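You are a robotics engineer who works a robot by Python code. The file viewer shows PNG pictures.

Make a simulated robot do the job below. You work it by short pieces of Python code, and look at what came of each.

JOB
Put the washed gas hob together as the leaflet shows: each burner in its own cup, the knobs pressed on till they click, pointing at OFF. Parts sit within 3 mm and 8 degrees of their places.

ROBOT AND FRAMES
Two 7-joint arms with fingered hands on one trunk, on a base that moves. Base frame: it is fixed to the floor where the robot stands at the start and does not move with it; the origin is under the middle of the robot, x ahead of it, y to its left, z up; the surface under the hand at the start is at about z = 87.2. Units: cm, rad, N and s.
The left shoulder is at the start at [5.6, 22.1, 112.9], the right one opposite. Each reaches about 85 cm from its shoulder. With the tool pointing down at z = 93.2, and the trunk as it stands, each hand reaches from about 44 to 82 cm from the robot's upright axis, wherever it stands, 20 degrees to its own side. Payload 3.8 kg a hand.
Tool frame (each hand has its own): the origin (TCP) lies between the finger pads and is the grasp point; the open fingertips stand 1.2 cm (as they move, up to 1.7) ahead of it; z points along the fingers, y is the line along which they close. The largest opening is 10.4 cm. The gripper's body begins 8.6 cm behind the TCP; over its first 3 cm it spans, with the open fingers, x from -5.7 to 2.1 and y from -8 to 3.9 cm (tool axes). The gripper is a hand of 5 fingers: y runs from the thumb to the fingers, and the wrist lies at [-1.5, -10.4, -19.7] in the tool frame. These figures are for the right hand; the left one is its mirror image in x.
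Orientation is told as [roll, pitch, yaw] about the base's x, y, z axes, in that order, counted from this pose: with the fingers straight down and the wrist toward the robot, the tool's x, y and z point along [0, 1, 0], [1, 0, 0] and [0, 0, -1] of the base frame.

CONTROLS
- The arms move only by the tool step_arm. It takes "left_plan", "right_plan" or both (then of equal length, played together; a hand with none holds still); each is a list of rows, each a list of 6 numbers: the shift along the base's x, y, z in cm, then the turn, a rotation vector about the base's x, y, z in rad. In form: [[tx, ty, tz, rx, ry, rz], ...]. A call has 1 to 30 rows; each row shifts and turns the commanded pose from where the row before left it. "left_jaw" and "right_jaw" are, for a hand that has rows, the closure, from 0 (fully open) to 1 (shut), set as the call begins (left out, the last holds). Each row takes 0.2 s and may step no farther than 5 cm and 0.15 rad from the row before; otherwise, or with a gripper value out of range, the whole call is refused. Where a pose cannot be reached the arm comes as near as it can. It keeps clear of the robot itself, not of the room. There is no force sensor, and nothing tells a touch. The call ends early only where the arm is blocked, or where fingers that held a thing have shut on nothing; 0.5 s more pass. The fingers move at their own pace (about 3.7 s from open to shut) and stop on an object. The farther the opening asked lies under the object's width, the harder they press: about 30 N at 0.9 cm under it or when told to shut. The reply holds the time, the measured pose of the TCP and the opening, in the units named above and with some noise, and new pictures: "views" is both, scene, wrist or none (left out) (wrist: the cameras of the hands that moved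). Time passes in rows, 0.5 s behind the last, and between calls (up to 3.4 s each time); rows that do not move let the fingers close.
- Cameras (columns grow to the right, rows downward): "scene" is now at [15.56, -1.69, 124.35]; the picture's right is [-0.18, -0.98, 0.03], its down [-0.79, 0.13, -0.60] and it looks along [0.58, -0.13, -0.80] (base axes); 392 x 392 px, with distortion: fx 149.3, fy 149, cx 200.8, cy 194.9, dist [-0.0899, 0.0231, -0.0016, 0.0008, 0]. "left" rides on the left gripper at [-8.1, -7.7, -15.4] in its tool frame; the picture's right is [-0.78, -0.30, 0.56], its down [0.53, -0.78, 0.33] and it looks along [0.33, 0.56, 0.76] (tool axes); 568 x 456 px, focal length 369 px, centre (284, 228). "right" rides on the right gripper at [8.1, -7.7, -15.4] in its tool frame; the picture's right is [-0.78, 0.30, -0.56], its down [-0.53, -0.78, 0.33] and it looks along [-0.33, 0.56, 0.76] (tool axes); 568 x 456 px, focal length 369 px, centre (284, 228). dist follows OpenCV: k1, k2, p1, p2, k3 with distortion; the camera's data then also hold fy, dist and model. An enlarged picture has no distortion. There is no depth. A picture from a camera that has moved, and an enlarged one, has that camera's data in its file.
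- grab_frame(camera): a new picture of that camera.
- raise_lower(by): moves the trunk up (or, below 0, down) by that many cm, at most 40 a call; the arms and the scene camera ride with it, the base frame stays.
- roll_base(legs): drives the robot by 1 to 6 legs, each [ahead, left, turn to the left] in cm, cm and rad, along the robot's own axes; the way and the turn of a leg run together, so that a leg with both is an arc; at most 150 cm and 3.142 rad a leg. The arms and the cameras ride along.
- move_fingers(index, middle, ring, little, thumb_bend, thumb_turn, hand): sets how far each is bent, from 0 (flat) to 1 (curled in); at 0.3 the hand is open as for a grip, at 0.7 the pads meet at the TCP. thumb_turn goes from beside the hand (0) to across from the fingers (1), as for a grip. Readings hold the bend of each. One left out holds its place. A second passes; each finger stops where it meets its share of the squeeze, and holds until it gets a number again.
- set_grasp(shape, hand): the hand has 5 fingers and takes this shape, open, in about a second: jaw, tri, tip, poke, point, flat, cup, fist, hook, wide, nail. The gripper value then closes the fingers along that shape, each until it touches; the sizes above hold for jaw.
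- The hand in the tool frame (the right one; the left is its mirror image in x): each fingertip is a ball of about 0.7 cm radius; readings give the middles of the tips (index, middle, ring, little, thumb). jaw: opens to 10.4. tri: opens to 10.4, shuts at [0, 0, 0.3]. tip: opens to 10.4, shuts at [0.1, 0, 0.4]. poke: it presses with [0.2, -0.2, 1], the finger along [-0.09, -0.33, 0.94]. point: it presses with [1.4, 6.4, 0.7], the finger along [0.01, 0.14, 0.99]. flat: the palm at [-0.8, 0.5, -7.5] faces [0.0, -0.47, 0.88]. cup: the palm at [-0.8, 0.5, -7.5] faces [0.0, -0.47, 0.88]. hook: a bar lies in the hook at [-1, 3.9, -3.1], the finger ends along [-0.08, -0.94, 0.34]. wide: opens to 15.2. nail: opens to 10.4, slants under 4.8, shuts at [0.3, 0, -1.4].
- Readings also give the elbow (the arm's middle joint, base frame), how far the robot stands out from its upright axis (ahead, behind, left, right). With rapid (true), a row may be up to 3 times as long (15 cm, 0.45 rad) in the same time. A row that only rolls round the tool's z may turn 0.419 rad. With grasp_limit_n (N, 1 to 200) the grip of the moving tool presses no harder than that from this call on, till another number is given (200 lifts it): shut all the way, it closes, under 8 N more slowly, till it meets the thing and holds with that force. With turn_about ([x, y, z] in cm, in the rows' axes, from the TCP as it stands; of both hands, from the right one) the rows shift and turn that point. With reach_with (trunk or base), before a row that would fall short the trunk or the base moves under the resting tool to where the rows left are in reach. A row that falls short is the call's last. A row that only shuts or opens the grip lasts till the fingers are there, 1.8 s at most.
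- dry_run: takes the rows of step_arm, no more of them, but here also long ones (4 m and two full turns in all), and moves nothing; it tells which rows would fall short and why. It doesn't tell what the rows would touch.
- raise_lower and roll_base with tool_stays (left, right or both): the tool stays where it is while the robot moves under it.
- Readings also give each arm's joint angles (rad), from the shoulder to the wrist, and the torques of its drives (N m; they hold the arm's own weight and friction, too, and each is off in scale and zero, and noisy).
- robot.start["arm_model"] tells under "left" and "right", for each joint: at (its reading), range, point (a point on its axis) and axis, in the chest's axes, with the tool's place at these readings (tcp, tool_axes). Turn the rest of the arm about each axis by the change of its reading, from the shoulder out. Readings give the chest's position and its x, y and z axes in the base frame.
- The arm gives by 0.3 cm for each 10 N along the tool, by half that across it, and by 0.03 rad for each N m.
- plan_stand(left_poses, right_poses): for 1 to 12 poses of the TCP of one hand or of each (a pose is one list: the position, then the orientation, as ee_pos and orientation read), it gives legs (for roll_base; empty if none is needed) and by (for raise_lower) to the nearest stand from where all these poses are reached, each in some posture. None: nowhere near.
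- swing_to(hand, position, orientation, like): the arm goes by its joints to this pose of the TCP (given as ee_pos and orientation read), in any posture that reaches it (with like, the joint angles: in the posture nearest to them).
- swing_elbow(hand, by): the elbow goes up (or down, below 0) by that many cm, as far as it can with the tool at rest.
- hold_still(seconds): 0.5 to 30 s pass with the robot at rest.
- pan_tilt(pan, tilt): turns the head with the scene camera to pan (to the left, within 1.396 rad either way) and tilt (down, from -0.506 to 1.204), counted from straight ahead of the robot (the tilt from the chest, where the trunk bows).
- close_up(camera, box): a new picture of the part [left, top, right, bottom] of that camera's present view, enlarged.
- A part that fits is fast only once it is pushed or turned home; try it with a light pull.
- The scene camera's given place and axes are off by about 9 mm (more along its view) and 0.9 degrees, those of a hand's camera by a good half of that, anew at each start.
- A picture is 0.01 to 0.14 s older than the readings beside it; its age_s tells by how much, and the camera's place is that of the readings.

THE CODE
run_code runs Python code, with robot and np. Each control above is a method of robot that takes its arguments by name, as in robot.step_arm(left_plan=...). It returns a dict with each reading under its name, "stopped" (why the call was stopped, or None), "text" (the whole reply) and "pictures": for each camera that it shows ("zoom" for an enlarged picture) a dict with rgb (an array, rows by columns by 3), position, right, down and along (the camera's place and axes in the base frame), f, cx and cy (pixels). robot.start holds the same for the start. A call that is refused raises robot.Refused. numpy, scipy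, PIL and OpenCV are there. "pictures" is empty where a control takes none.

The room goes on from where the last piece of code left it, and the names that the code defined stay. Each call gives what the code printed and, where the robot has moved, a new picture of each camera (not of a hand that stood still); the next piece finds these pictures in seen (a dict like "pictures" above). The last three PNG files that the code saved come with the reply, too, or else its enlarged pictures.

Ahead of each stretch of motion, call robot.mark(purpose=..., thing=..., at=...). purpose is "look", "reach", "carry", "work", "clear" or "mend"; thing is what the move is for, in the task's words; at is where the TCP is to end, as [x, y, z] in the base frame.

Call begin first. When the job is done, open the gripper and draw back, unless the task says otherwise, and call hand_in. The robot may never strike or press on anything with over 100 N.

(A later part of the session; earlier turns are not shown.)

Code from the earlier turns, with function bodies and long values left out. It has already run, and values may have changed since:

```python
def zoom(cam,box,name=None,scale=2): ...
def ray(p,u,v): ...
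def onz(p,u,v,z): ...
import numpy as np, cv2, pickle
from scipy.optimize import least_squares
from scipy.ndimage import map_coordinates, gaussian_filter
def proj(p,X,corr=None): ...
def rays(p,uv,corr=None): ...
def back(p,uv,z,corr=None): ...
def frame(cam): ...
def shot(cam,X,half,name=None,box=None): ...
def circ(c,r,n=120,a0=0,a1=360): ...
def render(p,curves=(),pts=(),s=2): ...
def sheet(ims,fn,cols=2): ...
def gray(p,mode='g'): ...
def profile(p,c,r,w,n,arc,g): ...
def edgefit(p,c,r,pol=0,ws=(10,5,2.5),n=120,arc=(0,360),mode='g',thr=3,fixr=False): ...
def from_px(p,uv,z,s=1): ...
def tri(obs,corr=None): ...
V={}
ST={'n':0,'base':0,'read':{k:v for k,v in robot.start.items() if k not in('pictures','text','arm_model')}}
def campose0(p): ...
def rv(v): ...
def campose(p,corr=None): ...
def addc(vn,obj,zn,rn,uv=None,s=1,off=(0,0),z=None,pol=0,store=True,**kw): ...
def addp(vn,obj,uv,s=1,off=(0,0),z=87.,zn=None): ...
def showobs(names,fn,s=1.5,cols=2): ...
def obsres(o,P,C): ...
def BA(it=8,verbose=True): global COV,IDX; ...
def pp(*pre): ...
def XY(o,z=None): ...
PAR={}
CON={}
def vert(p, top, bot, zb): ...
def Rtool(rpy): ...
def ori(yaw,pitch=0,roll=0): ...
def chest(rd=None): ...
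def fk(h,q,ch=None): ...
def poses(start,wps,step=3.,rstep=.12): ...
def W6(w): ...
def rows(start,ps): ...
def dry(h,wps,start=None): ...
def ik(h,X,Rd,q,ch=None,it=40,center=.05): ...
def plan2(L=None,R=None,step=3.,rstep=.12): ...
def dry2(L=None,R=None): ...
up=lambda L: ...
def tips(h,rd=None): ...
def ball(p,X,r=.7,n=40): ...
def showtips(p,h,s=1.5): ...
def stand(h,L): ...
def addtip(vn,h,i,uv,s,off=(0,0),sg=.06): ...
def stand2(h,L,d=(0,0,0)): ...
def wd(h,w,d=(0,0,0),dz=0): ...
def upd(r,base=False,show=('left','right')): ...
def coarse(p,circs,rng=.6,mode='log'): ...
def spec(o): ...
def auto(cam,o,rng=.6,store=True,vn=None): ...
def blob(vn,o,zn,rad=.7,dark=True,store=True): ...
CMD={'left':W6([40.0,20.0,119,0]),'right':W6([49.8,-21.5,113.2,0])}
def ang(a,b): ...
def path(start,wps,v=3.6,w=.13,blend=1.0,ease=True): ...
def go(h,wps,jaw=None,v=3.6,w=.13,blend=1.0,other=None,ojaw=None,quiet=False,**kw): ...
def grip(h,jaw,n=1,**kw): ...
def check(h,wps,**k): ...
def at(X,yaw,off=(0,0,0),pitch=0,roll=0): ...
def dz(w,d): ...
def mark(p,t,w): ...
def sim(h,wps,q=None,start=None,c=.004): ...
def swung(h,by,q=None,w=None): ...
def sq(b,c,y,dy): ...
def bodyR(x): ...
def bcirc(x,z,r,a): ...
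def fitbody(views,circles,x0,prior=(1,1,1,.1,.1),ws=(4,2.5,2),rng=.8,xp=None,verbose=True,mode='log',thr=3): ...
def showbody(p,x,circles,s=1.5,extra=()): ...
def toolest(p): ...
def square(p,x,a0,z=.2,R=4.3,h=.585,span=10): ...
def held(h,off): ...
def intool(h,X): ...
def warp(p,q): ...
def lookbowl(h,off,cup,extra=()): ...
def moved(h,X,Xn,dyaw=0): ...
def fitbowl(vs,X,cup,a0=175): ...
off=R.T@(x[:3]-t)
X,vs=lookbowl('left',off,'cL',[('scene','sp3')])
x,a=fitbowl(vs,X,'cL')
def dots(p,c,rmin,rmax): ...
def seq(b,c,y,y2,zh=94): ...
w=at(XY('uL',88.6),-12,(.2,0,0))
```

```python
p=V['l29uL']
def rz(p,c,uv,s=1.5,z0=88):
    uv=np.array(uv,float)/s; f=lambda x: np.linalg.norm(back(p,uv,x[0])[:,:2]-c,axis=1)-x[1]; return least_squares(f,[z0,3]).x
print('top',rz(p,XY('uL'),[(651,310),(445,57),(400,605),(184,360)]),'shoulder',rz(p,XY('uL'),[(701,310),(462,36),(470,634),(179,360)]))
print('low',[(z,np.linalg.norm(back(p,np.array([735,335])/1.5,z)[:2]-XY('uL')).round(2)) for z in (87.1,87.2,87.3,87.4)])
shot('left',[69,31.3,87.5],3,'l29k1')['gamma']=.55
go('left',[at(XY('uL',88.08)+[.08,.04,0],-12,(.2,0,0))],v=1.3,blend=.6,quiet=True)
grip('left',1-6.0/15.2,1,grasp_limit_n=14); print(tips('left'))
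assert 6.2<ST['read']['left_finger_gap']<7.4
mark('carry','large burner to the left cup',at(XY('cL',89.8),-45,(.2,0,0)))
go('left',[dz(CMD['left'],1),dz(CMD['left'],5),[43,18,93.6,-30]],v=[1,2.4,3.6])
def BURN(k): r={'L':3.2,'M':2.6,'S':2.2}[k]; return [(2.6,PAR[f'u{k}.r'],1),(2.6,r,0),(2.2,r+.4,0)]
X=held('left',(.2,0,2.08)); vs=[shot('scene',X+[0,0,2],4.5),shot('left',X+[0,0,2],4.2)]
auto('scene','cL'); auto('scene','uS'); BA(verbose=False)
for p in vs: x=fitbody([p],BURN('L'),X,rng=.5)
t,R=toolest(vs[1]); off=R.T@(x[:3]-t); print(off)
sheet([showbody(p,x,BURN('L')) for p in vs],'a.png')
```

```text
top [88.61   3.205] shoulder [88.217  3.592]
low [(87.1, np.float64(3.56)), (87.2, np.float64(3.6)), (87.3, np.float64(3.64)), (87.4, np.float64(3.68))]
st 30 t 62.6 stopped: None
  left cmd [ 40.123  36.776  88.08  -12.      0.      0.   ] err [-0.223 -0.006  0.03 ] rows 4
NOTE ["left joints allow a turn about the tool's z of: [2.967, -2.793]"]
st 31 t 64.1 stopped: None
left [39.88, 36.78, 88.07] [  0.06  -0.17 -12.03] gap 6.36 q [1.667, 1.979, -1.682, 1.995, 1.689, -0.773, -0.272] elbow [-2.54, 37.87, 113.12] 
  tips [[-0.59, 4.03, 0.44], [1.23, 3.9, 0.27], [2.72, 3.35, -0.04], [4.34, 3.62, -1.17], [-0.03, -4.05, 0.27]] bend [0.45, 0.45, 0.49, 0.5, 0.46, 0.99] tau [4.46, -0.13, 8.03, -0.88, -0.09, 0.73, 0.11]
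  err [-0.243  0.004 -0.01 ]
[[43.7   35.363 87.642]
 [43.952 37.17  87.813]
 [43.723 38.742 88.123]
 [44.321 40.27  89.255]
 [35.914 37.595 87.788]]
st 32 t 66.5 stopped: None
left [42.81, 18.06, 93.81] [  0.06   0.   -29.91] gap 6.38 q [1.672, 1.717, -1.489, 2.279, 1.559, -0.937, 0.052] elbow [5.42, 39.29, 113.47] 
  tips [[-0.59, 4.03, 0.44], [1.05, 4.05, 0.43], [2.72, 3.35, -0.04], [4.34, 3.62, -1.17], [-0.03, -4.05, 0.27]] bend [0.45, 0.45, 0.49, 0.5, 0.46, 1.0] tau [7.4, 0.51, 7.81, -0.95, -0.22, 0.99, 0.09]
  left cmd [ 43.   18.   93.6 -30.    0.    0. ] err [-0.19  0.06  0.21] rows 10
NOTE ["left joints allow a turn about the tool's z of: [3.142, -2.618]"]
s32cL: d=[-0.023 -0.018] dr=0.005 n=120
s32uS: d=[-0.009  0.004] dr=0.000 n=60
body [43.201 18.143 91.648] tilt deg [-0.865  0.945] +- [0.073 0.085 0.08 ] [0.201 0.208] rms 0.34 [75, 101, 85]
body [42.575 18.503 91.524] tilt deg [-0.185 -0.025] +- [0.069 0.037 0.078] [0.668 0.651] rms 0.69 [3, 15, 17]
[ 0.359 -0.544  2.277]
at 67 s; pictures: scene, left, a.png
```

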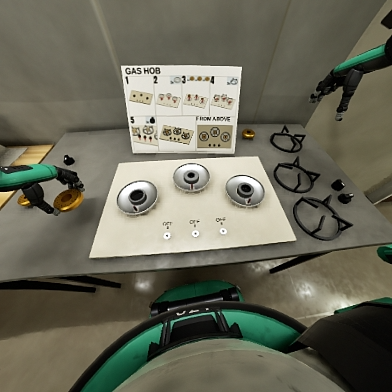

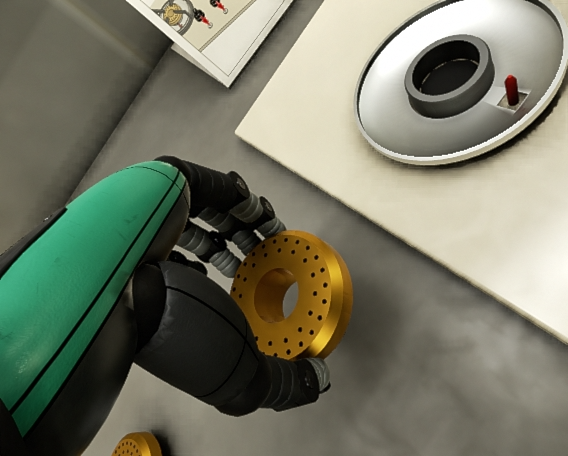

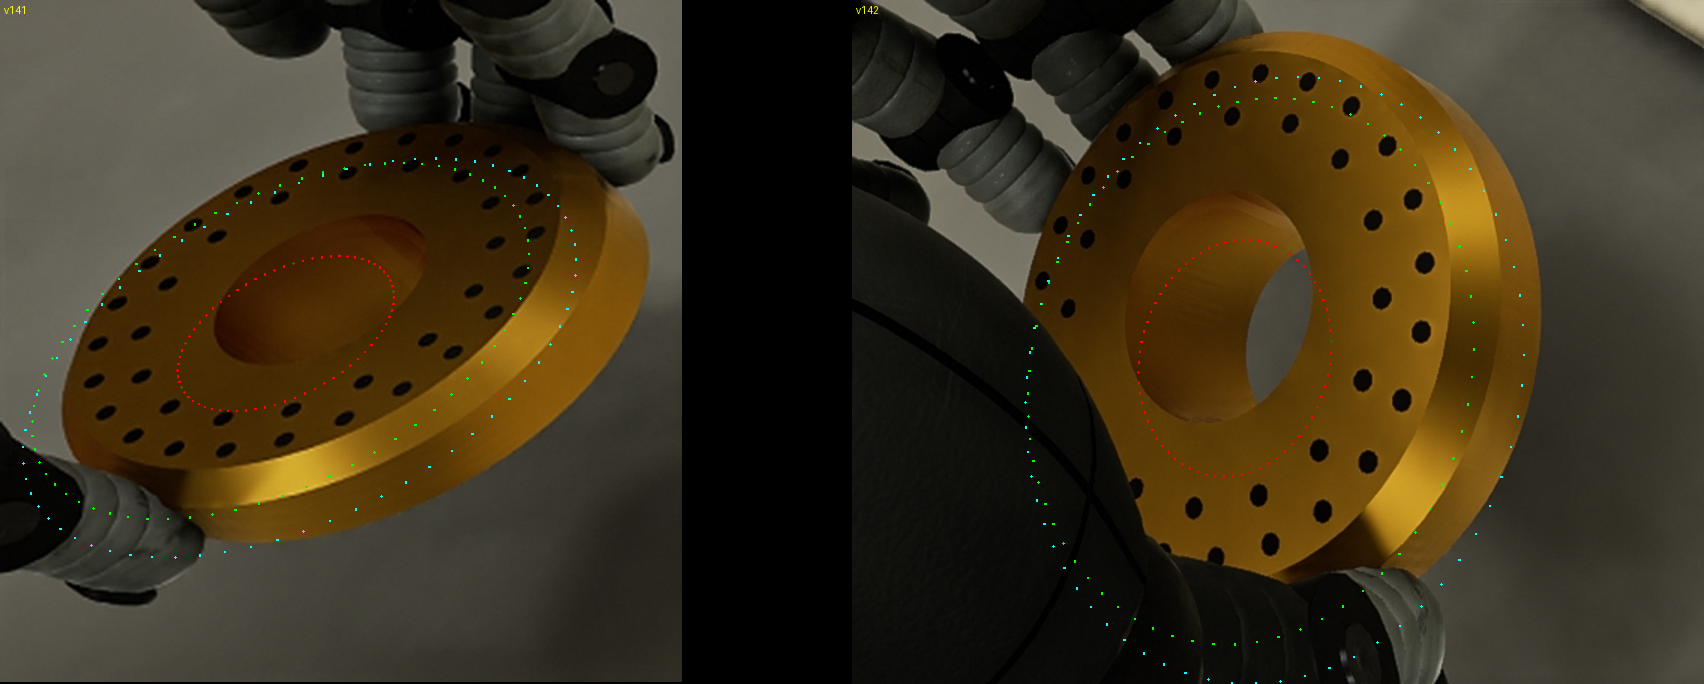

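```python
lib8=r'''
from scipy.spatial import cKDTree
def R6(x): return bodyR(x)@rv([0,0,x[5]])
def dotmodel(k):
    ro={'L':2.9,'M':2.3,'S':1.9}[k]; return np.r_[circ([0,0,2.61],ro,24),circ([0,0,2.61],ro-.55,16)]
def finddots(p,X):
    g=gaussian_filter(p['rgb'][...,0].astype(np.float32),.7); px=np.linalg.norm(campose(p)[0]-X)/p['f']; d=.25/px; n=int(d*1.7)|1
    bg=cv2.morphologyEx(g,cv2.MORPH_CLOSE,cv2.getStructuringElement(cv2.MORPH_ELLIPSE,(n,n)))
    k,lab,st,cen=cv2.connectedComponentsWithStats(((g<bg*.6)&(bg>14)).astype(np.uint8))
    A=np.pi*d*d/4; ok=(st[:,4]>A*.3)&(st[:,4]<A*2.5)&(st[:,4]>.5*st[:,2]*st[:,3]); return cen[ok]+.5
def fitdots(vs,k,X,yaw,verbose=True):
    Mo=dotmodel(k); pairs=[]
    for p in vs:
        D=finddots(p,X+[0,0,2.6])
        if len(D)<6: continue
        B=back(p,D,X[2]+2.61)[:,:2]; best=(-1,); s=np.arange(-.6,.61,.06); S=np.stack(np.meshgrid(s,s),-1).reshape(-1,2)
        for a in np.radians(yaw+np.arange(-10,11,1.5)):
            t=cKDTree((Mo@rv([0,0,a]).T)[:,:2]+X[:2]); sc=np.exp(-(t.query(B[None]-S[:,None])[0]/.1)**2).sum(1)
            if sc.max()>best[0]: best=(sc.max(),np.r_[X[:2]+S[sc.argmax()],X[2],0,0,a])
        y=best[1]; y0=y.copy(); px=np.linalg.norm(campose(p)[0]-X)/p['f']
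        for th in (.2,.1,.04):
            d,j=cKDTree(proj(p,y[:3]+Mo@R6(y).T)).query(D); m=d<max(th/px,1.2)
            y=least_squares(lambda y:np.r_[(proj(p,y[:3]+Mo[j[m]]@R6(y).T)-D[m]).ravel(),(y-y0)/[1,1,1,.2,.2,.3]],y,loss='soft_l1',f_scale=.4).x
        if m.sum()>=6: pairs.append((p,Mo[j[m]],D[m])); yy=y
        if verbose: print(' ',p['cam'],y[:3],np.degrees(y[3:]),m.sum())
    f=lambda y:np.concatenate([(proj(p,y[:3]+M@R6(y).T)-D).ravel() for p,M,D in pairs])
    x=least_squares(f,yy,loss='soft_l1',f_scale=.4).x; print('burner',x[:3],np.degrees(x[3:]),'rms',f(x).std().round(2))
    sheet([showbody(p,x,BURN(k),extra=[x[:3]+Mo@R6(x).T]) for p in vs],'a.png')
    return x
def refs(L):
    for c,o in L:
        try: auto(c,o)
        except Exception as e: print(c,o,'no view',str(e)[:50])
    BA(verbose=False)
def lookburner(h,k,off,yaw,L):
    X=held(h,off); vs=[shot('scene',X+[0,0,1.5],4.6),shot(h,X+[0,0,1.5],4.4)]; refs(L)
    x=fitdots(vs,k,X,yaw); t,R=toolest(vs[1]); print('tool est-cmd',t-CMD[h][:3],'in tool',R.T@(x[:3]-t)); return x,R.T@(x[:3]-t)
'''
open('lib8.py','w').write(lib8); exec(lib8)
import warnings; warnings.filterwarnings('ignore')
x,off=lookburner('left','L',(.2,0,2.08),28.1-18,[('left','cL'),('left','BL')])
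```

```text
l32cL: d=[-0.142 -0.021] dr=0.001 n=120
l32BL: d=[-0.144 -0.006] dr=0.002 n=100
  scene [43.143 18.091 91.708] [-0.818  0.986 10.566] 40
  left [43.129 18.088 91.707] [-0.886  0.998 10.557] 31
burner [43.138 18.092 91.705] [-0.81   0.957 10.546] rms 0.24
tool est-cmd [-0.006 -0.077  0.189] in tool [0.216 0.043 2.084]
at 67 s; pictures: a.png
```

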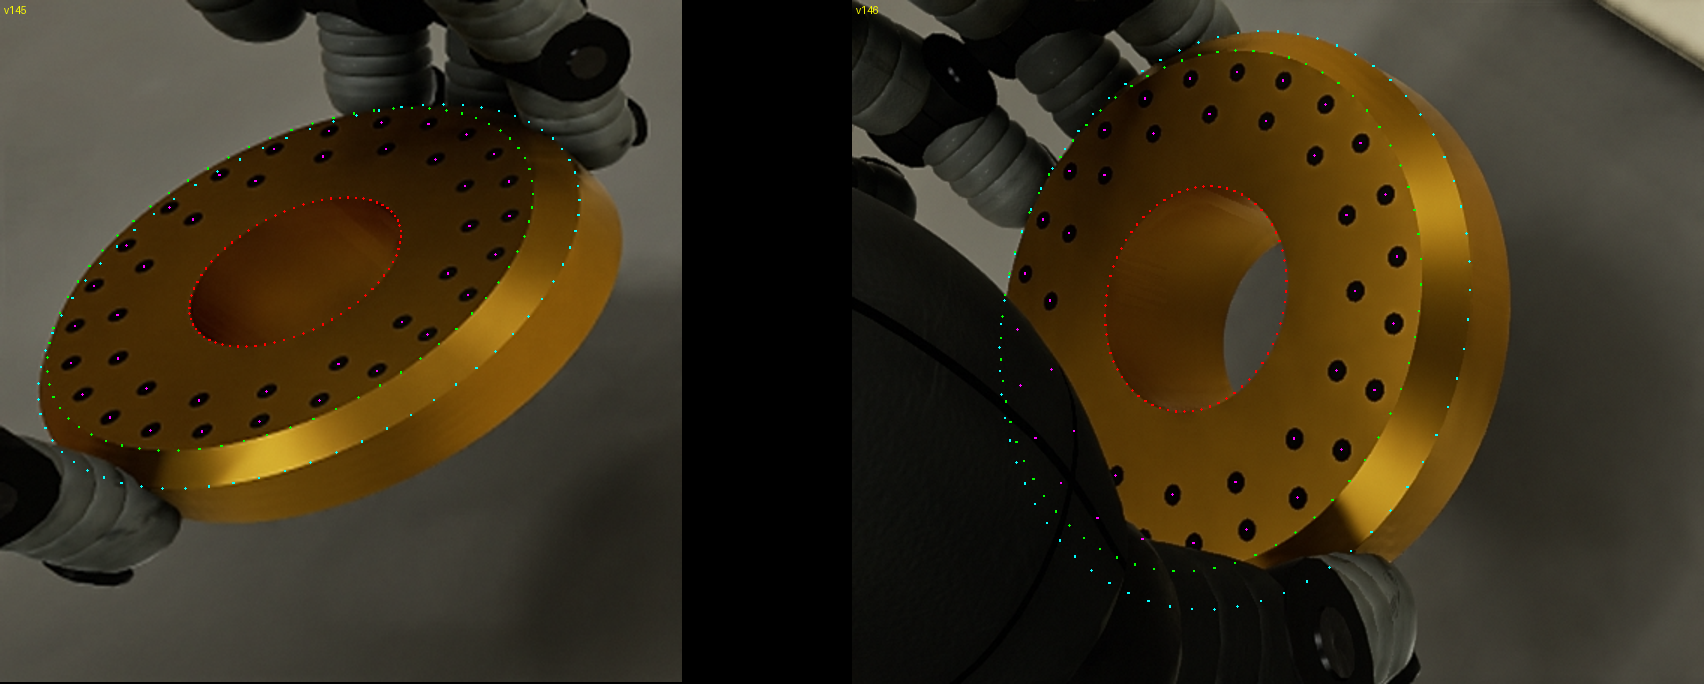

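```python
w=at(XY('cL',89.5),-45.6,off)
go('left',[dz(w,1.6),w],v=[3.4,1.3])
x,off=lookburner('left','L',off,-5,[('left','BL'),('left','cM'),('scene','cM'),('scene','sp1')]); print(x[:2]-XY('cL'))
```

```text
st 33 t 68.6 stopped: None
left [44.79, 1.02, 91.57] [  0.17  -0.11 -45.89] gap 6.38 q [1.672, 1.213, -1.555, 2.262, 1.339, -0.929, 0.311] elbow [19.43, 36.46, 112.16] 
  tips [[-0.59, 4.03, 0.44], [1.05, 4.05, 0.43], [2.72, 3.35, -0.04], [4.34, 3.62, -1.17], [-0.03, -4.05, 0.27]] bend [0.45, 0.45, 0.49, 0.5, 0.46, 1.0] tau [11.79, 0.17, 7.88, -0.32, -0.48, 0.97, 0.1]
  left cmd [ 44.929   0.863  91.584 -45.6     0.      0.   ] err [-0.139  0.157 -0.014] rows 9
NOTE ["left joints allow a turn about the tool's z of: [3.316, -2.443]"]
l33BL: d=[-0.014 -0.138] dr=0.012 n=79
l33cM: d=[ 0.001 -0.175] dr=-0.003 n=120
s33cM: d=[-0.016 -0.004] dr=0.002 n=120
s33sp1: d=[ 0.001 -0.   ] dr=0.001 n=120
  scene [44.977  1.004 89.576] [-0.584  1.096 -5.458] 40
  left [45.018  0.995 89.561] [-0.599  1.147 -5.484] 31
burner [44.98   0.997 89.585] [-0.649  1.331 -5.395] rms 0.52
tool est-cmd [-0.095  0.006  0.067] in tool [0.189 0.01  2.067]
[-0.133  0.017]
at 69 s; pictures: scene, left, a.png
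```

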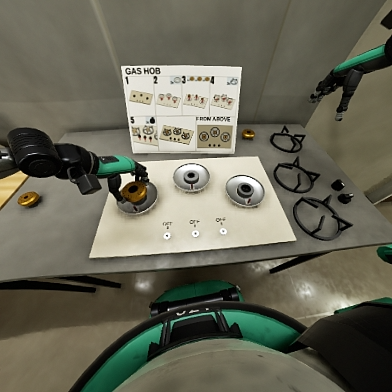

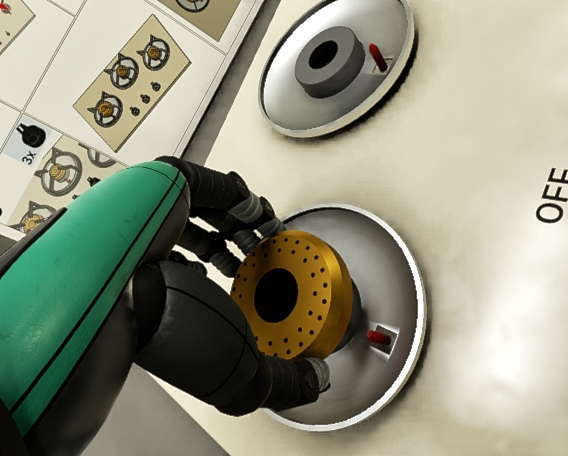

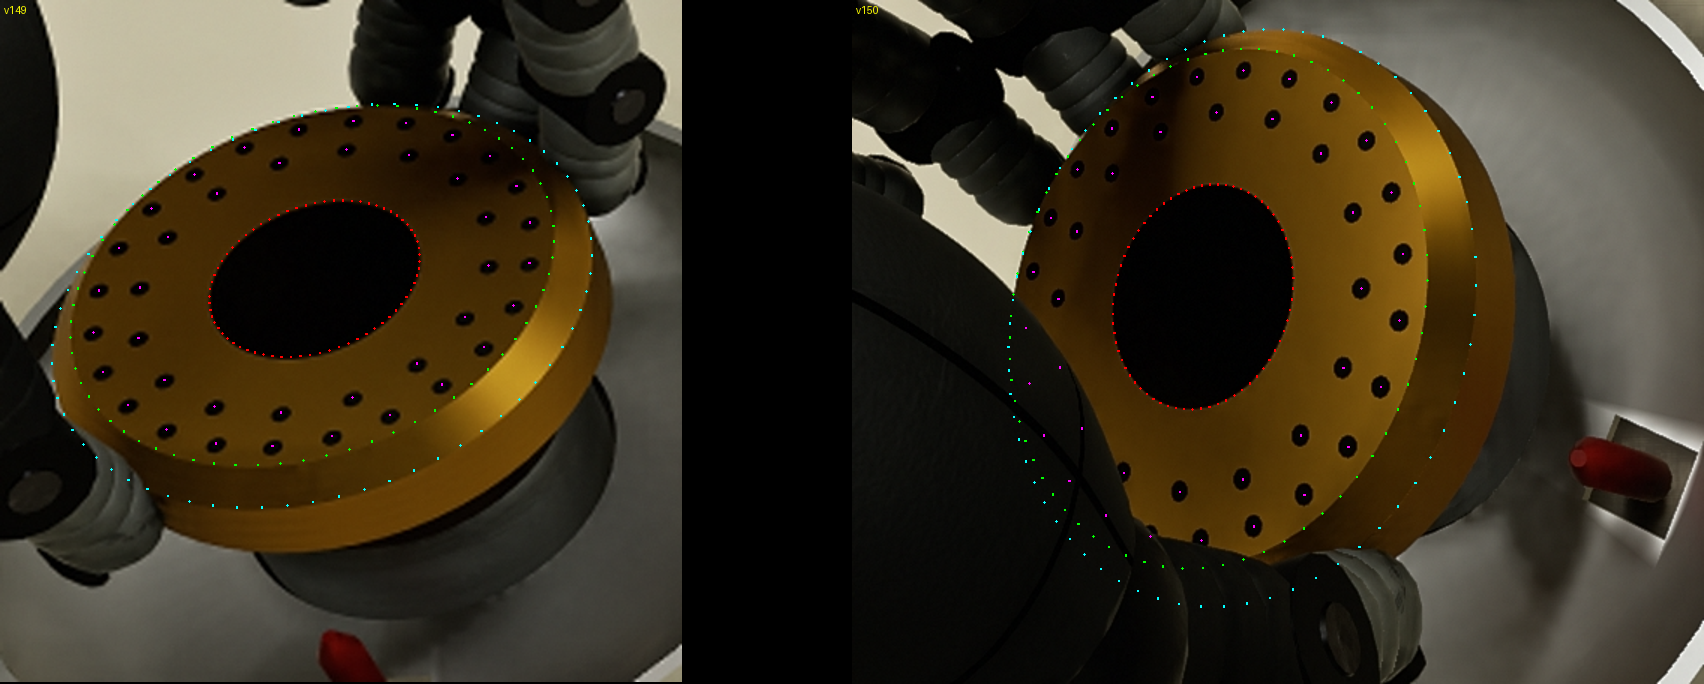

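```python
w=CMD['left']+[.11,-.01,87.84-x[2],0,0,0]
go('left',[dz(w,1.45),w],v=[.4,.6],blend=.5)
x,off=lookburner('left','L',off,-5,[('left','BL'),('left','cM'),('scene','cM'),('scene','sp1')]); print(x[:2]-XY('cL'))
```

```text
st 34 t 69.8 stopped: None
left [44.94, 0.88, 89.88] [  0.17  -0.23 -45.89] gap 6.4 q [1.635, 1.206, -1.573, 2.253, 1.29, -0.897, 0.321] elbow [19.69, 36.39, 111.56] 
  tips [[-0.59, 4.03, 0.44], [1.05, 4.05, 0.43], [2.72, 3.35, -0.04], [4.34, 3.62, -1.17], [0.16, -3.98, 0.29]] bend [0.45, 0.45, 0.49, 0.5, 0.46, 1.0] tau [11.56, -0.08, 7.41, -0.27, -0.5, 0.84, 0.09]
  left cmd [ 45.039   0.853  89.839 -45.6     0.      0.   ] err [-0.099  0.027  0.041] rows 5
NOTE ["left joints allow a turn about the tool's z of: [3.316, -2.443]"]
l34BL: d=[-0.05   0.031] dr=-0.030 n=79
l34cM: d=[-0.073  0.088] dr=-0.006 n=120
s34cM: d=[0.008 0.002] dr=-0.000 n=120
s34sp1: d=[-0.005 -0.006] dr=0.000 n=120
  scene [45.086  0.929 87.909] [ 0.117  0.276 -6.679] 40
  left [45.146  0.966 87.852] [ 0.053  0.277 -6.684] 31
burner [45.172  0.966 87.819] [ 0.092  0.152 -6.687] rms 0.27
tool est-cmd [-0.113 -0.057  0.098] in tool [0.288 0.043 2.119]
[ 0.059 -0.016]
at 70 s; pictures: scene, left, a.png
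```

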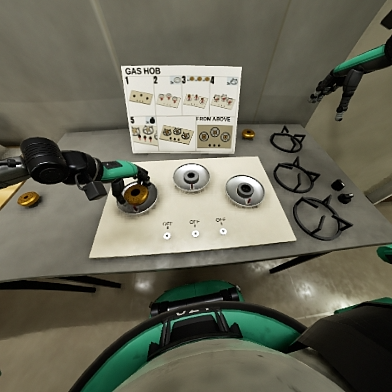

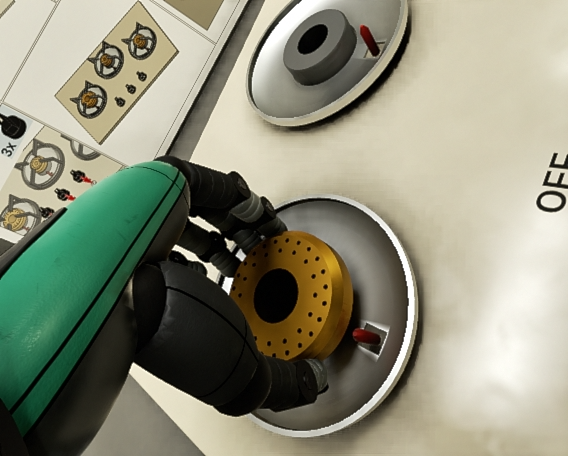

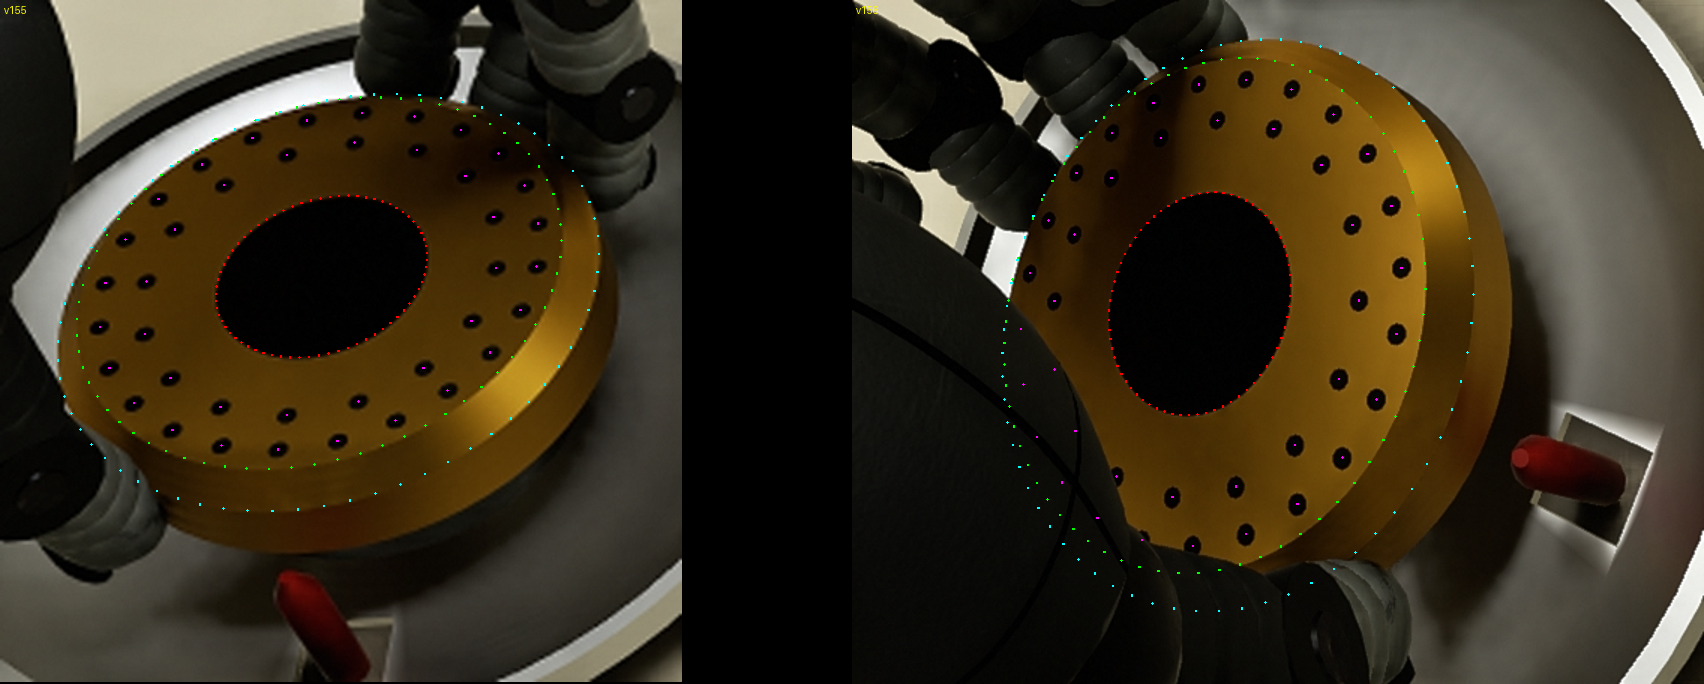

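```python
mark('clear','large burner',dz(CMD['left'],4))
grip('left',1-8.6/15.2,1)
w=at(XY('uS',88.08),-25,(.2,0,0)); mark('reach','small burner',w)
go('left',[dz(CMD['left'],2),dz(CMD['left'],4.5),dz(w,5),dz(w,2.2)],v=[1.4,2.5,3.8,1.8])
refs([('left','uS'),('scene','cM'),('scene','sp1'),('scene','BL')]); print(toolest(V[f"l{ST['n']}uS"])[0]-CMD['left'][:3])
fitdots([shot('scene',XY('cL',89.5),5)],'L',XY('cL',87.82),-5); print(XY('cL'))
p=shot('left',[69,31.3,87.5],3,'l36k1'); p['gamma']=.55
sheet([render(V['l29k1'],s=1.5),render(p,s=1.5)],'b.png')
```

```text
st 35 t 71.0 stopped: None
left [44.8, 0.84, 89.86] [  0.17  -0.23 -45.89] gap 8.59 q [1.634, 1.206, -1.573, 2.255, 1.286, -0.895, 0.323] elbow [19.64, 36.06, 111.51] 
  tips [[-0.57, 4.96, 0.34], [1.09, 4.98, 0.43], [2.67, 5.03, -0.01], [4.18, 4.71, -1.45], [0.0, -5.03, 0.27]] bend [0.37, 0.37, 0.37, 0.41, 0.37, 0.98] tau [11.18, -0.03, 7.03, -0.37, -0.35, 0.53, 0.09]
  err [-0.239 -0.013  0.021]
st 36 t 75.0 stopped: None
left [50.48, 37.36, 90.37] [  0.17   0.06 -25.32] gap 8.64 q [1.504, 1.59, -1.422, 1.567, 1.916, -0.925, -0.592] elbow [8.83, 39.22, 112.87] 
  tips [[-0.57, 4.96, 0.34], [1.09, 4.98, 0.43], [2.67, 5.03, -0.01], [4.3, 5.09, -1.57], [0.0, -5.03, 0.27]] bend [0.37, 0.37, 0.37, 0.37, 0.37, 0.98] tau [9.64, 2.96, 8.01, -0.79, 0.18, 0.48, 0.1]
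  left cmd [ 50.564  37.211  90.28  -25.      0.      0.   ] err [-0.084  0.149  0.09 ] rows 16
NOTE ["left joints allow a turn about the tool's z of: [1.745, -3.665]"]
l36uS: d=[-0.148 -0.017] dr=-0.009 n=120
s36cM: d=[0.019 0.004] dr=-0.000 n=120
s36sp1: d=[ 0.005 -0.003] dr=0.001 n=120
s36BL: d=[-0.013 -0.022] dr=0.008 n=120
[-0.009  0.03  -0.032]
  scene [45.135  0.952 87.86 ] [ 0.081 -0.008 -6.548] 40
burner [45.134  0.952 87.861] [ 0.081 -0.008 -6.548] rms 0.08
[45.111  0.979]
at 75 s; pictures: scene, left, a.png, b.png
```

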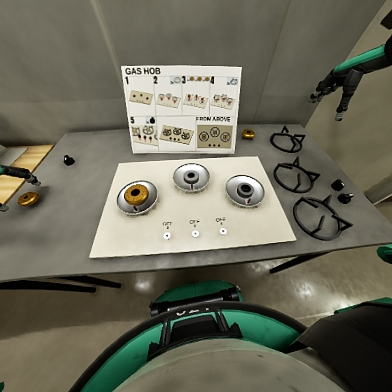

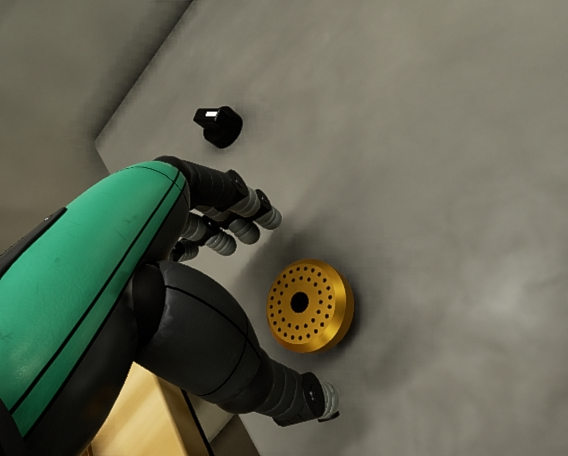

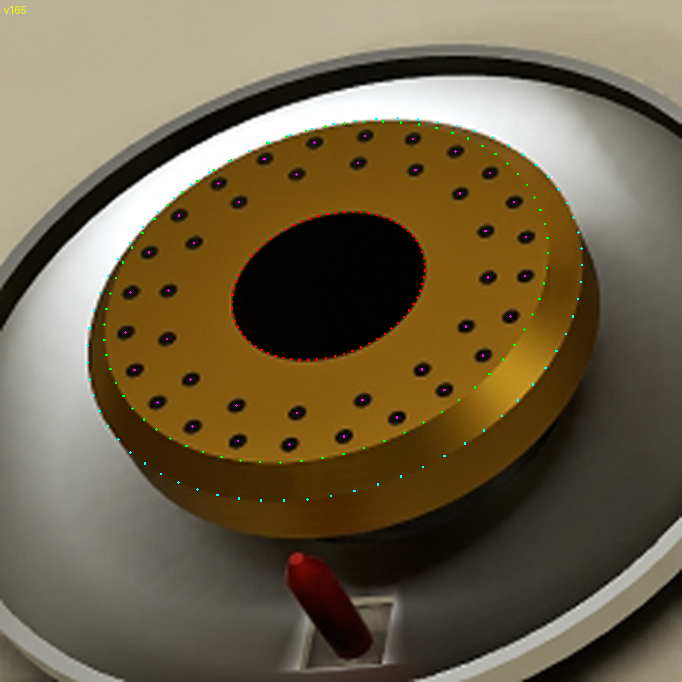

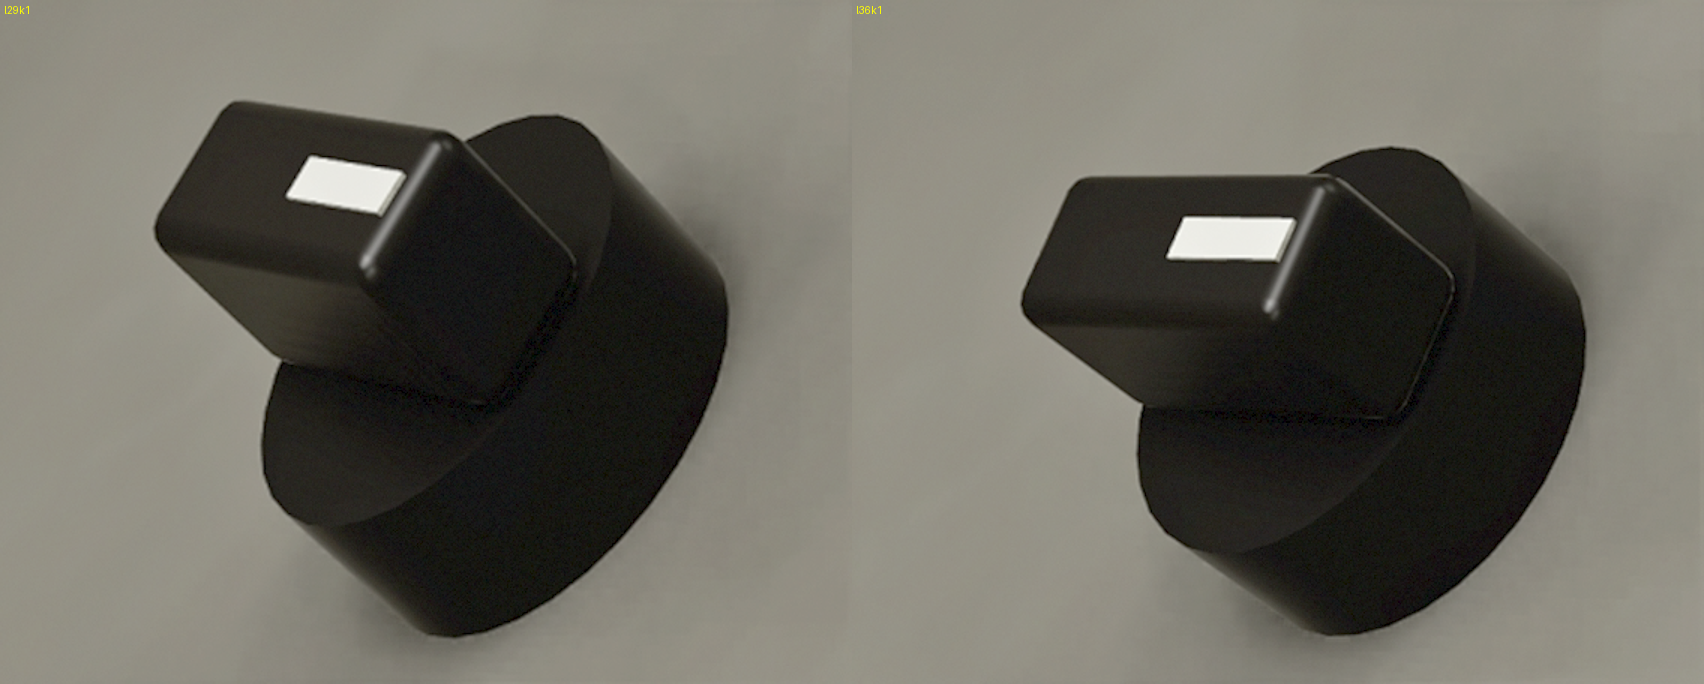

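```python
go('left',[at(XY('uS',88.1),-25,(.2,0,0))],jaw=1-7/15.2,v=1.3,blend=.6,quiet=True)
grip('left',1-4.0/15.2,1,grasp_limit_n=14); print(tips('left'))
assert 4.2<ST['read']['left_finger_gap']<5.4
off=(.2,.03,2.1); w=at(XY('cM',89.55),-45,off)
mark('carry','small burner to the middle cup',dz(w,-1.7))
go('left',[dz(CMD['left'],1),dz(CMD['left'],6.5),dz(w,3),w],v=[1,2.6,3.6,1.5])
x,off=lookburner('left','S',off,-5,[('left','BM'),('left','cR'),('scene','cR'),('scene','sp1'),('scene','BM')]); print(x[:2]-XY('cM'))
```

```text
st 37 t 76.1 stopped: None
  left cmd [ 50.557  37.211  88.1   -25.      0.      0.   ] err [-0.167  0.009  0.15 ] rows 3
NOTE ["left joints allow a turn about the tool's z of: [1.745, -3.491]"]
st 38 t 77.4 stopped: None
left [50.39, 37.23, 88.25] [  0.17   0.06 -25.32] gap 4.35 q [1.47, 1.585, -1.445, 1.564, 1.932, -0.871, -0.616] elbow [8.99, 39.37, 112.46] 
  tips [[-0.64, 2.85, 0.3], [1.08, 3.01, 0.44], [2.84, 2.43, 0.0], [4.22, 2.6, -1.22], [0.0, -3.03, 0.27]] bend [0.53, 0.52, 0.57, 0.57, 0.55, 1.0] tau [9.65, 3.71, 8.06, -0.81, 0.1, 0.41, 0.1]
  err [-0.167  0.019  0.15 ]
[[52.692 35.433 87.945]
 [53.573 36.92  87.81 ]
 [53.801 38.758 88.256]
 [54.545 39.928 89.48 ]
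 [47.651 38.527 87.983]]
st 39 t 82.4 stopped: None
left [50.4, -16.64, 91.77] [ -0.17  -0.29 -45.26] gap 4.27 q [1.597, 0.55, -1.464, 1.874, 1.119, -1.082, 0.602] elbow [32.81, 22.97, 109.18] 
  tips [[-0.64, 2.85, 0.3], [1.11, 2.85, 0.43], [2.78, 2.37, 0.05], [4.21, 2.51, -1.15], [0.02, -3.05, 0.32]] bend [0.53, 0.53, 0.58, 0.58, 0.54, 1.0] tau [15.96, -0.12, 8.15, 0.18, -0.7, 0.71, 0.15]
  left cmd [ 50.408 -16.694  91.65  -45.      0.      0.   ] err [-0.008  0.054  0.12 ] rows 23
NOTE ["left joints allow a turn about the tool's z of: [2.967, -2.793]"]
l39BM: d=[ 0.024 -0.034] dr=0.008 n=86
l39cR: d=[ 0.019 -0.086] dr=0.002 n=73
s39cR: d=[ 0.004 -0.002] dr=-0.001 n=120
s39sp1: d=[ 0.004 -0.009] dr=-0.000 n=120
s39BM: d=[0.01  0.001] dr=-0.004 n=97
  scene [ 50.606 -16.484  89.44 ] [-0.859  0.776 -5.099] 34
  left [ 50.581 -16.472  89.478] [-0.803  0.868 -5.116] 40
burner [ 50.6   -16.472  89.454] [-0.762  0.776 -5.109] rms 0.24
tool est-cmd [-0.012 -0.045  0.104] in tool [ 0.337 -0.055  2.299]
[0.029 0.104]
at 82 s; pictures: scene, left, a.png
```

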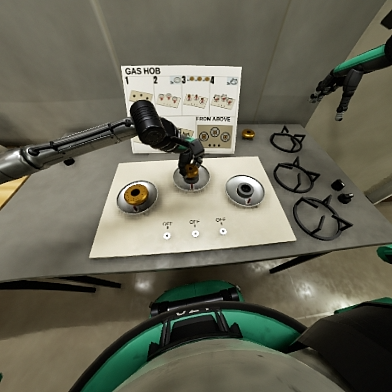

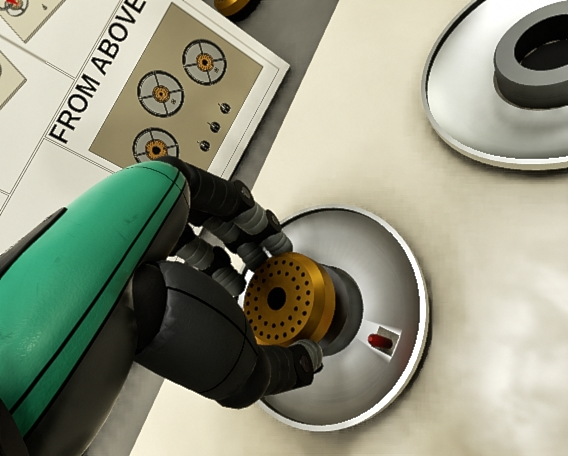

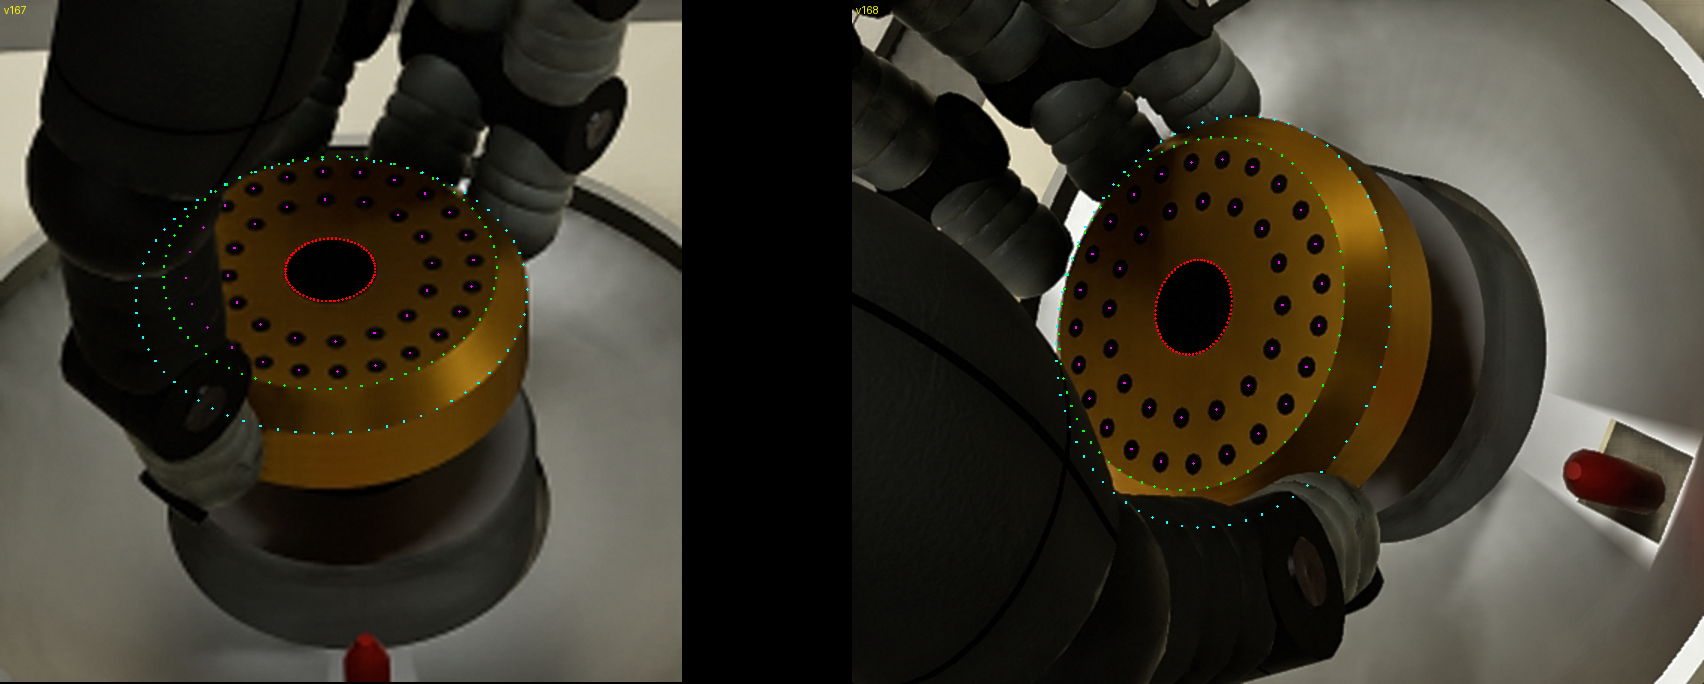

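```python
w=CMD['left']+[-.02,-.09,87.82-x[2],0,0,0]
go('left',[dz(w,1.45),w],v=[.4,.6],blend=.5)
x,off=lookburner('left','S',off,-5,[('left','BM'),('left','cR'),('scene','cR'),('scene','sp1'),('scene','BM')]); print(x[:2]-XY('cM'))
```

```text
st 40 t 83.5 stopped: None
left [50.2, -16.83, 90.12] [ -0.17  -0.4  -45.26] gap 4.27 q [1.567, 0.548, -1.48, 1.873, 1.082, -1.061, 0.613] elbow [32.85, 22.81, 108.97] 
  tips [[-0.64, 2.85, 0.3], [1.11, 2.85, 0.43], [2.78, 2.37, 0.05], [4.21, 2.51, -1.15], [0.02, -3.05, 0.32]] bend [0.53, 0.53, 0.58, 0.58, 0.54, 1.0] tau [16.01, -0.35, 8.22, 0.2, -0.56, 0.57, 0.14]
  left cmd [ 50.388 -16.784  90.016 -45.      0.      0.   ] err [-0.188 -0.046  0.104] rows 4
NOTE ["left joints allow a turn about the tool's z of: [2.967, -2.793]"]
l40BM: d=[-0.018 -0.077] dr=-0.011 n=80
l40cR: d=[-0.019 -0.047] dr=-0.003 n=59
s40cR: d=[0.006 0.006] dr=-0.000 n=120
s40sp1: d=[ 0.006 -0.   ] dr=0.000 n=120
s40BM: d=[-0.009 -0.01 ] dr=0.008 n=95
  scene [ 50.526 -16.549  87.833] [-0.147 -0.046 -5.185] 33
  left [ 50.514 -16.546  87.846] [-0.093 -0.097 -5.157] 40
burner [ 50.512 -16.547  87.848] [-0.119 -0.062 -5.167] rms 0.2
tool est-cmd [-0.1   -0.057  0.098] in tool [ 0.37  -0.065  2.266]
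[-0.059  0.031]
at 84 s; pictures: scene, left, a.png
```

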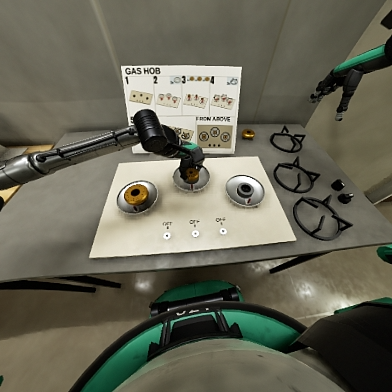

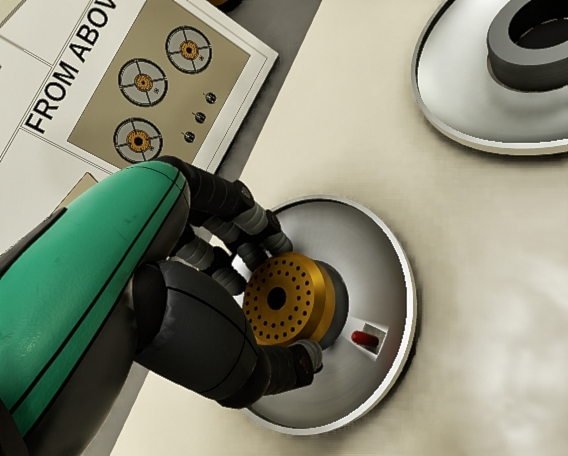

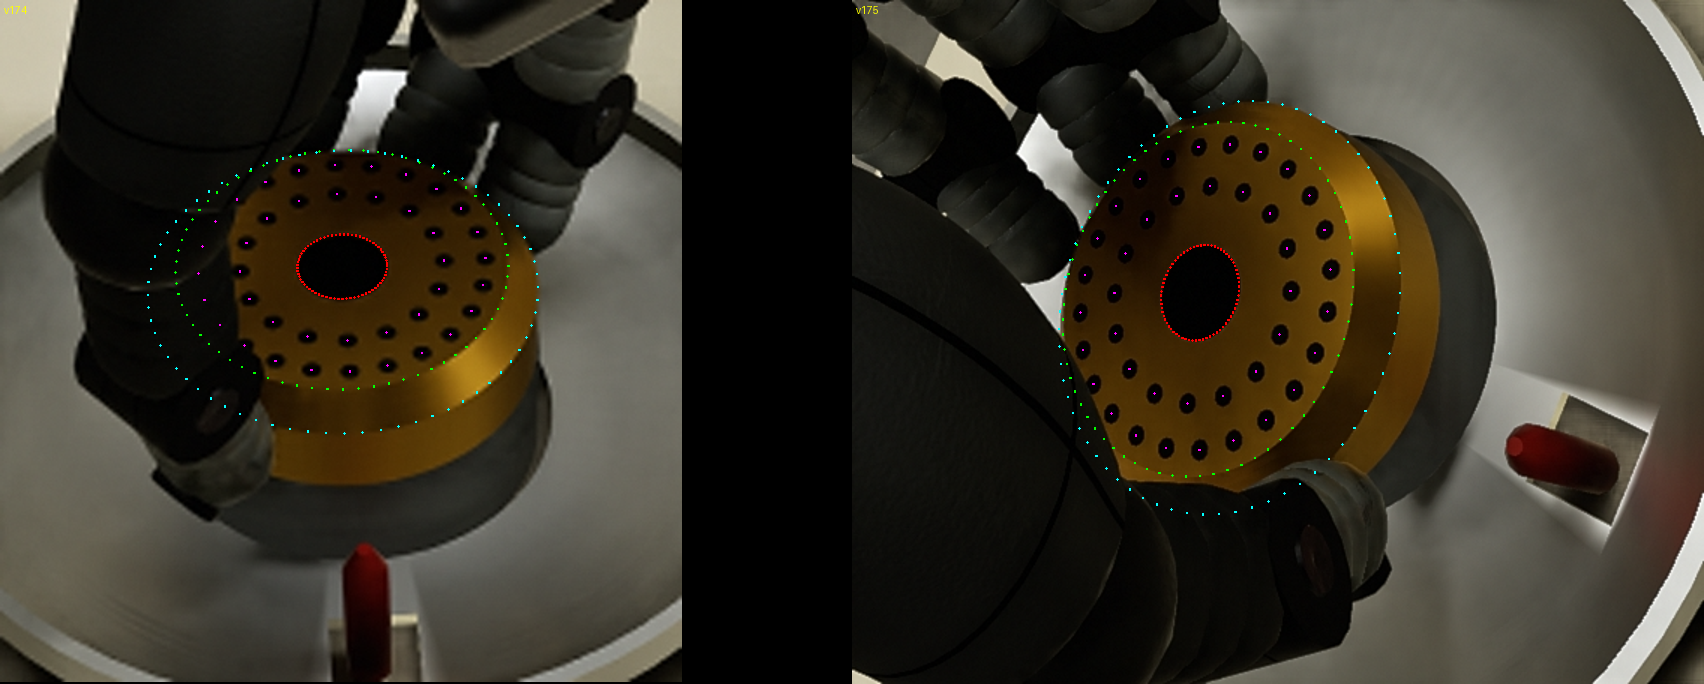

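```python
K1=np.array([69.12,31.28])
for y in (10,25,40,55,65,75):
    print(y,dry2([dz(CMD['left'],6),[*K1,94,y],[*K1,87.3,y],[*K1,96,y],[*XY('sp1'),96,y-202],[*XY('sp1'),88,y-202]]))
sim('left',[dz(CMD['left'],6),[*K1,87.3,55],[*XY('sp1'),88,55-202]])
for y,y2 in ((15,60),(15,-30),(25,25),(30,30)):
    print(y,dry2(None,[[*XY('uM'),94,y],[*XY('uM'),88.1,y],[*XY('uM'),94,y],[*XY('cR'),94,y2],[*XY('cR'),89.9,y2]]))
    sim('right',[[*XY('uM'),88.1,y],[*XY('cR'),89.9,y2]])
```

```text
10 every row is in reach
25 every row is in reach
40 every row is in reach
55 every row is in reach
65 every row is in reach
75 every row is in reach
[ 50.4 -16.8  96.  -45. ] q [ 1.66  0.54 -1.41  1.87  1.2  -1.16  0.59] err 0.0 elbow [ 33.  22. 111.] clear 22.4
[69.1 31.3 87.3 55. ] q [ 1.55  0.77 -1.43  1.01  0.83 -1.3   1.29] err 0.0 elbow [ 29.  28. 109.] clear 22.0
[  31.3   -7.3   88.  -147. ] q [ 1.4   0.75 -1.38  2.07  1.96 -1.46 -1.29] err 0.0 elbow [ 29.  28. 106.] clear 18.6
15 every row is in reach
[ 74.  -46.7  88.1  15. ] q [ 1.37  0.57 -0.8   0.72  1.13 -1.07 -0.31] err 0.0 elbow [ 32. -48. 106.] clear 18.1
[ 42.1 -32.9  89.9  60. ] q [ 0.73  1.41 -0.63  2.23  1.64 -1.   -0.36] err 0.0 elbow [ 12. -63. 109.] clear 15.5
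15 every row is in reach
[ 74.  -46.7  88.1  15. ] q [ 1.37  0.57 -0.8   0.72  1.13 -1.07 -0.31] err 0.0 elbow [ 32. -48. 106.] clear 18.1
[ 42.1 -32.9  89.9 -30. ] q [ 0.92  1.05 -0.89  2.47  0.62 -1.89  1.57] err 0.0 elbow [ 19. -58. 102.] clear 14.9
25 every row is in reach
[ 74.  -46.7  88.1  25. ] q [ 1.44  0.5  -0.77  0.52  1.24 -1.1  -0.62] err 0.0 elbow [ 33. -46. 107.] clear 18.4
[ 42.1 -32.9  89.9  25. ] q [ 0.74  1.47 -0.69  2.44  1.1  -1.01  0.59] err 0.0 elbow [ 11. -63. 110.] clear 15.5
30 every row is in reach
[ 74.  -46.7  88.1  30. ] q [ 1.53  0.42 -0.76  0.3   1.29 -1.12 -0.83] err 0.0 elbow [ 34. -44. 109.] clear 18.6
[ 42.1 -32.9  89.9  30. ] q [ 0.72  1.48 -0.66  2.41  1.17 -0.96  0.46] err 0.0 elbow [ 11. -63. 110.] clear 15.4
at 84 s; pictures: scene
```

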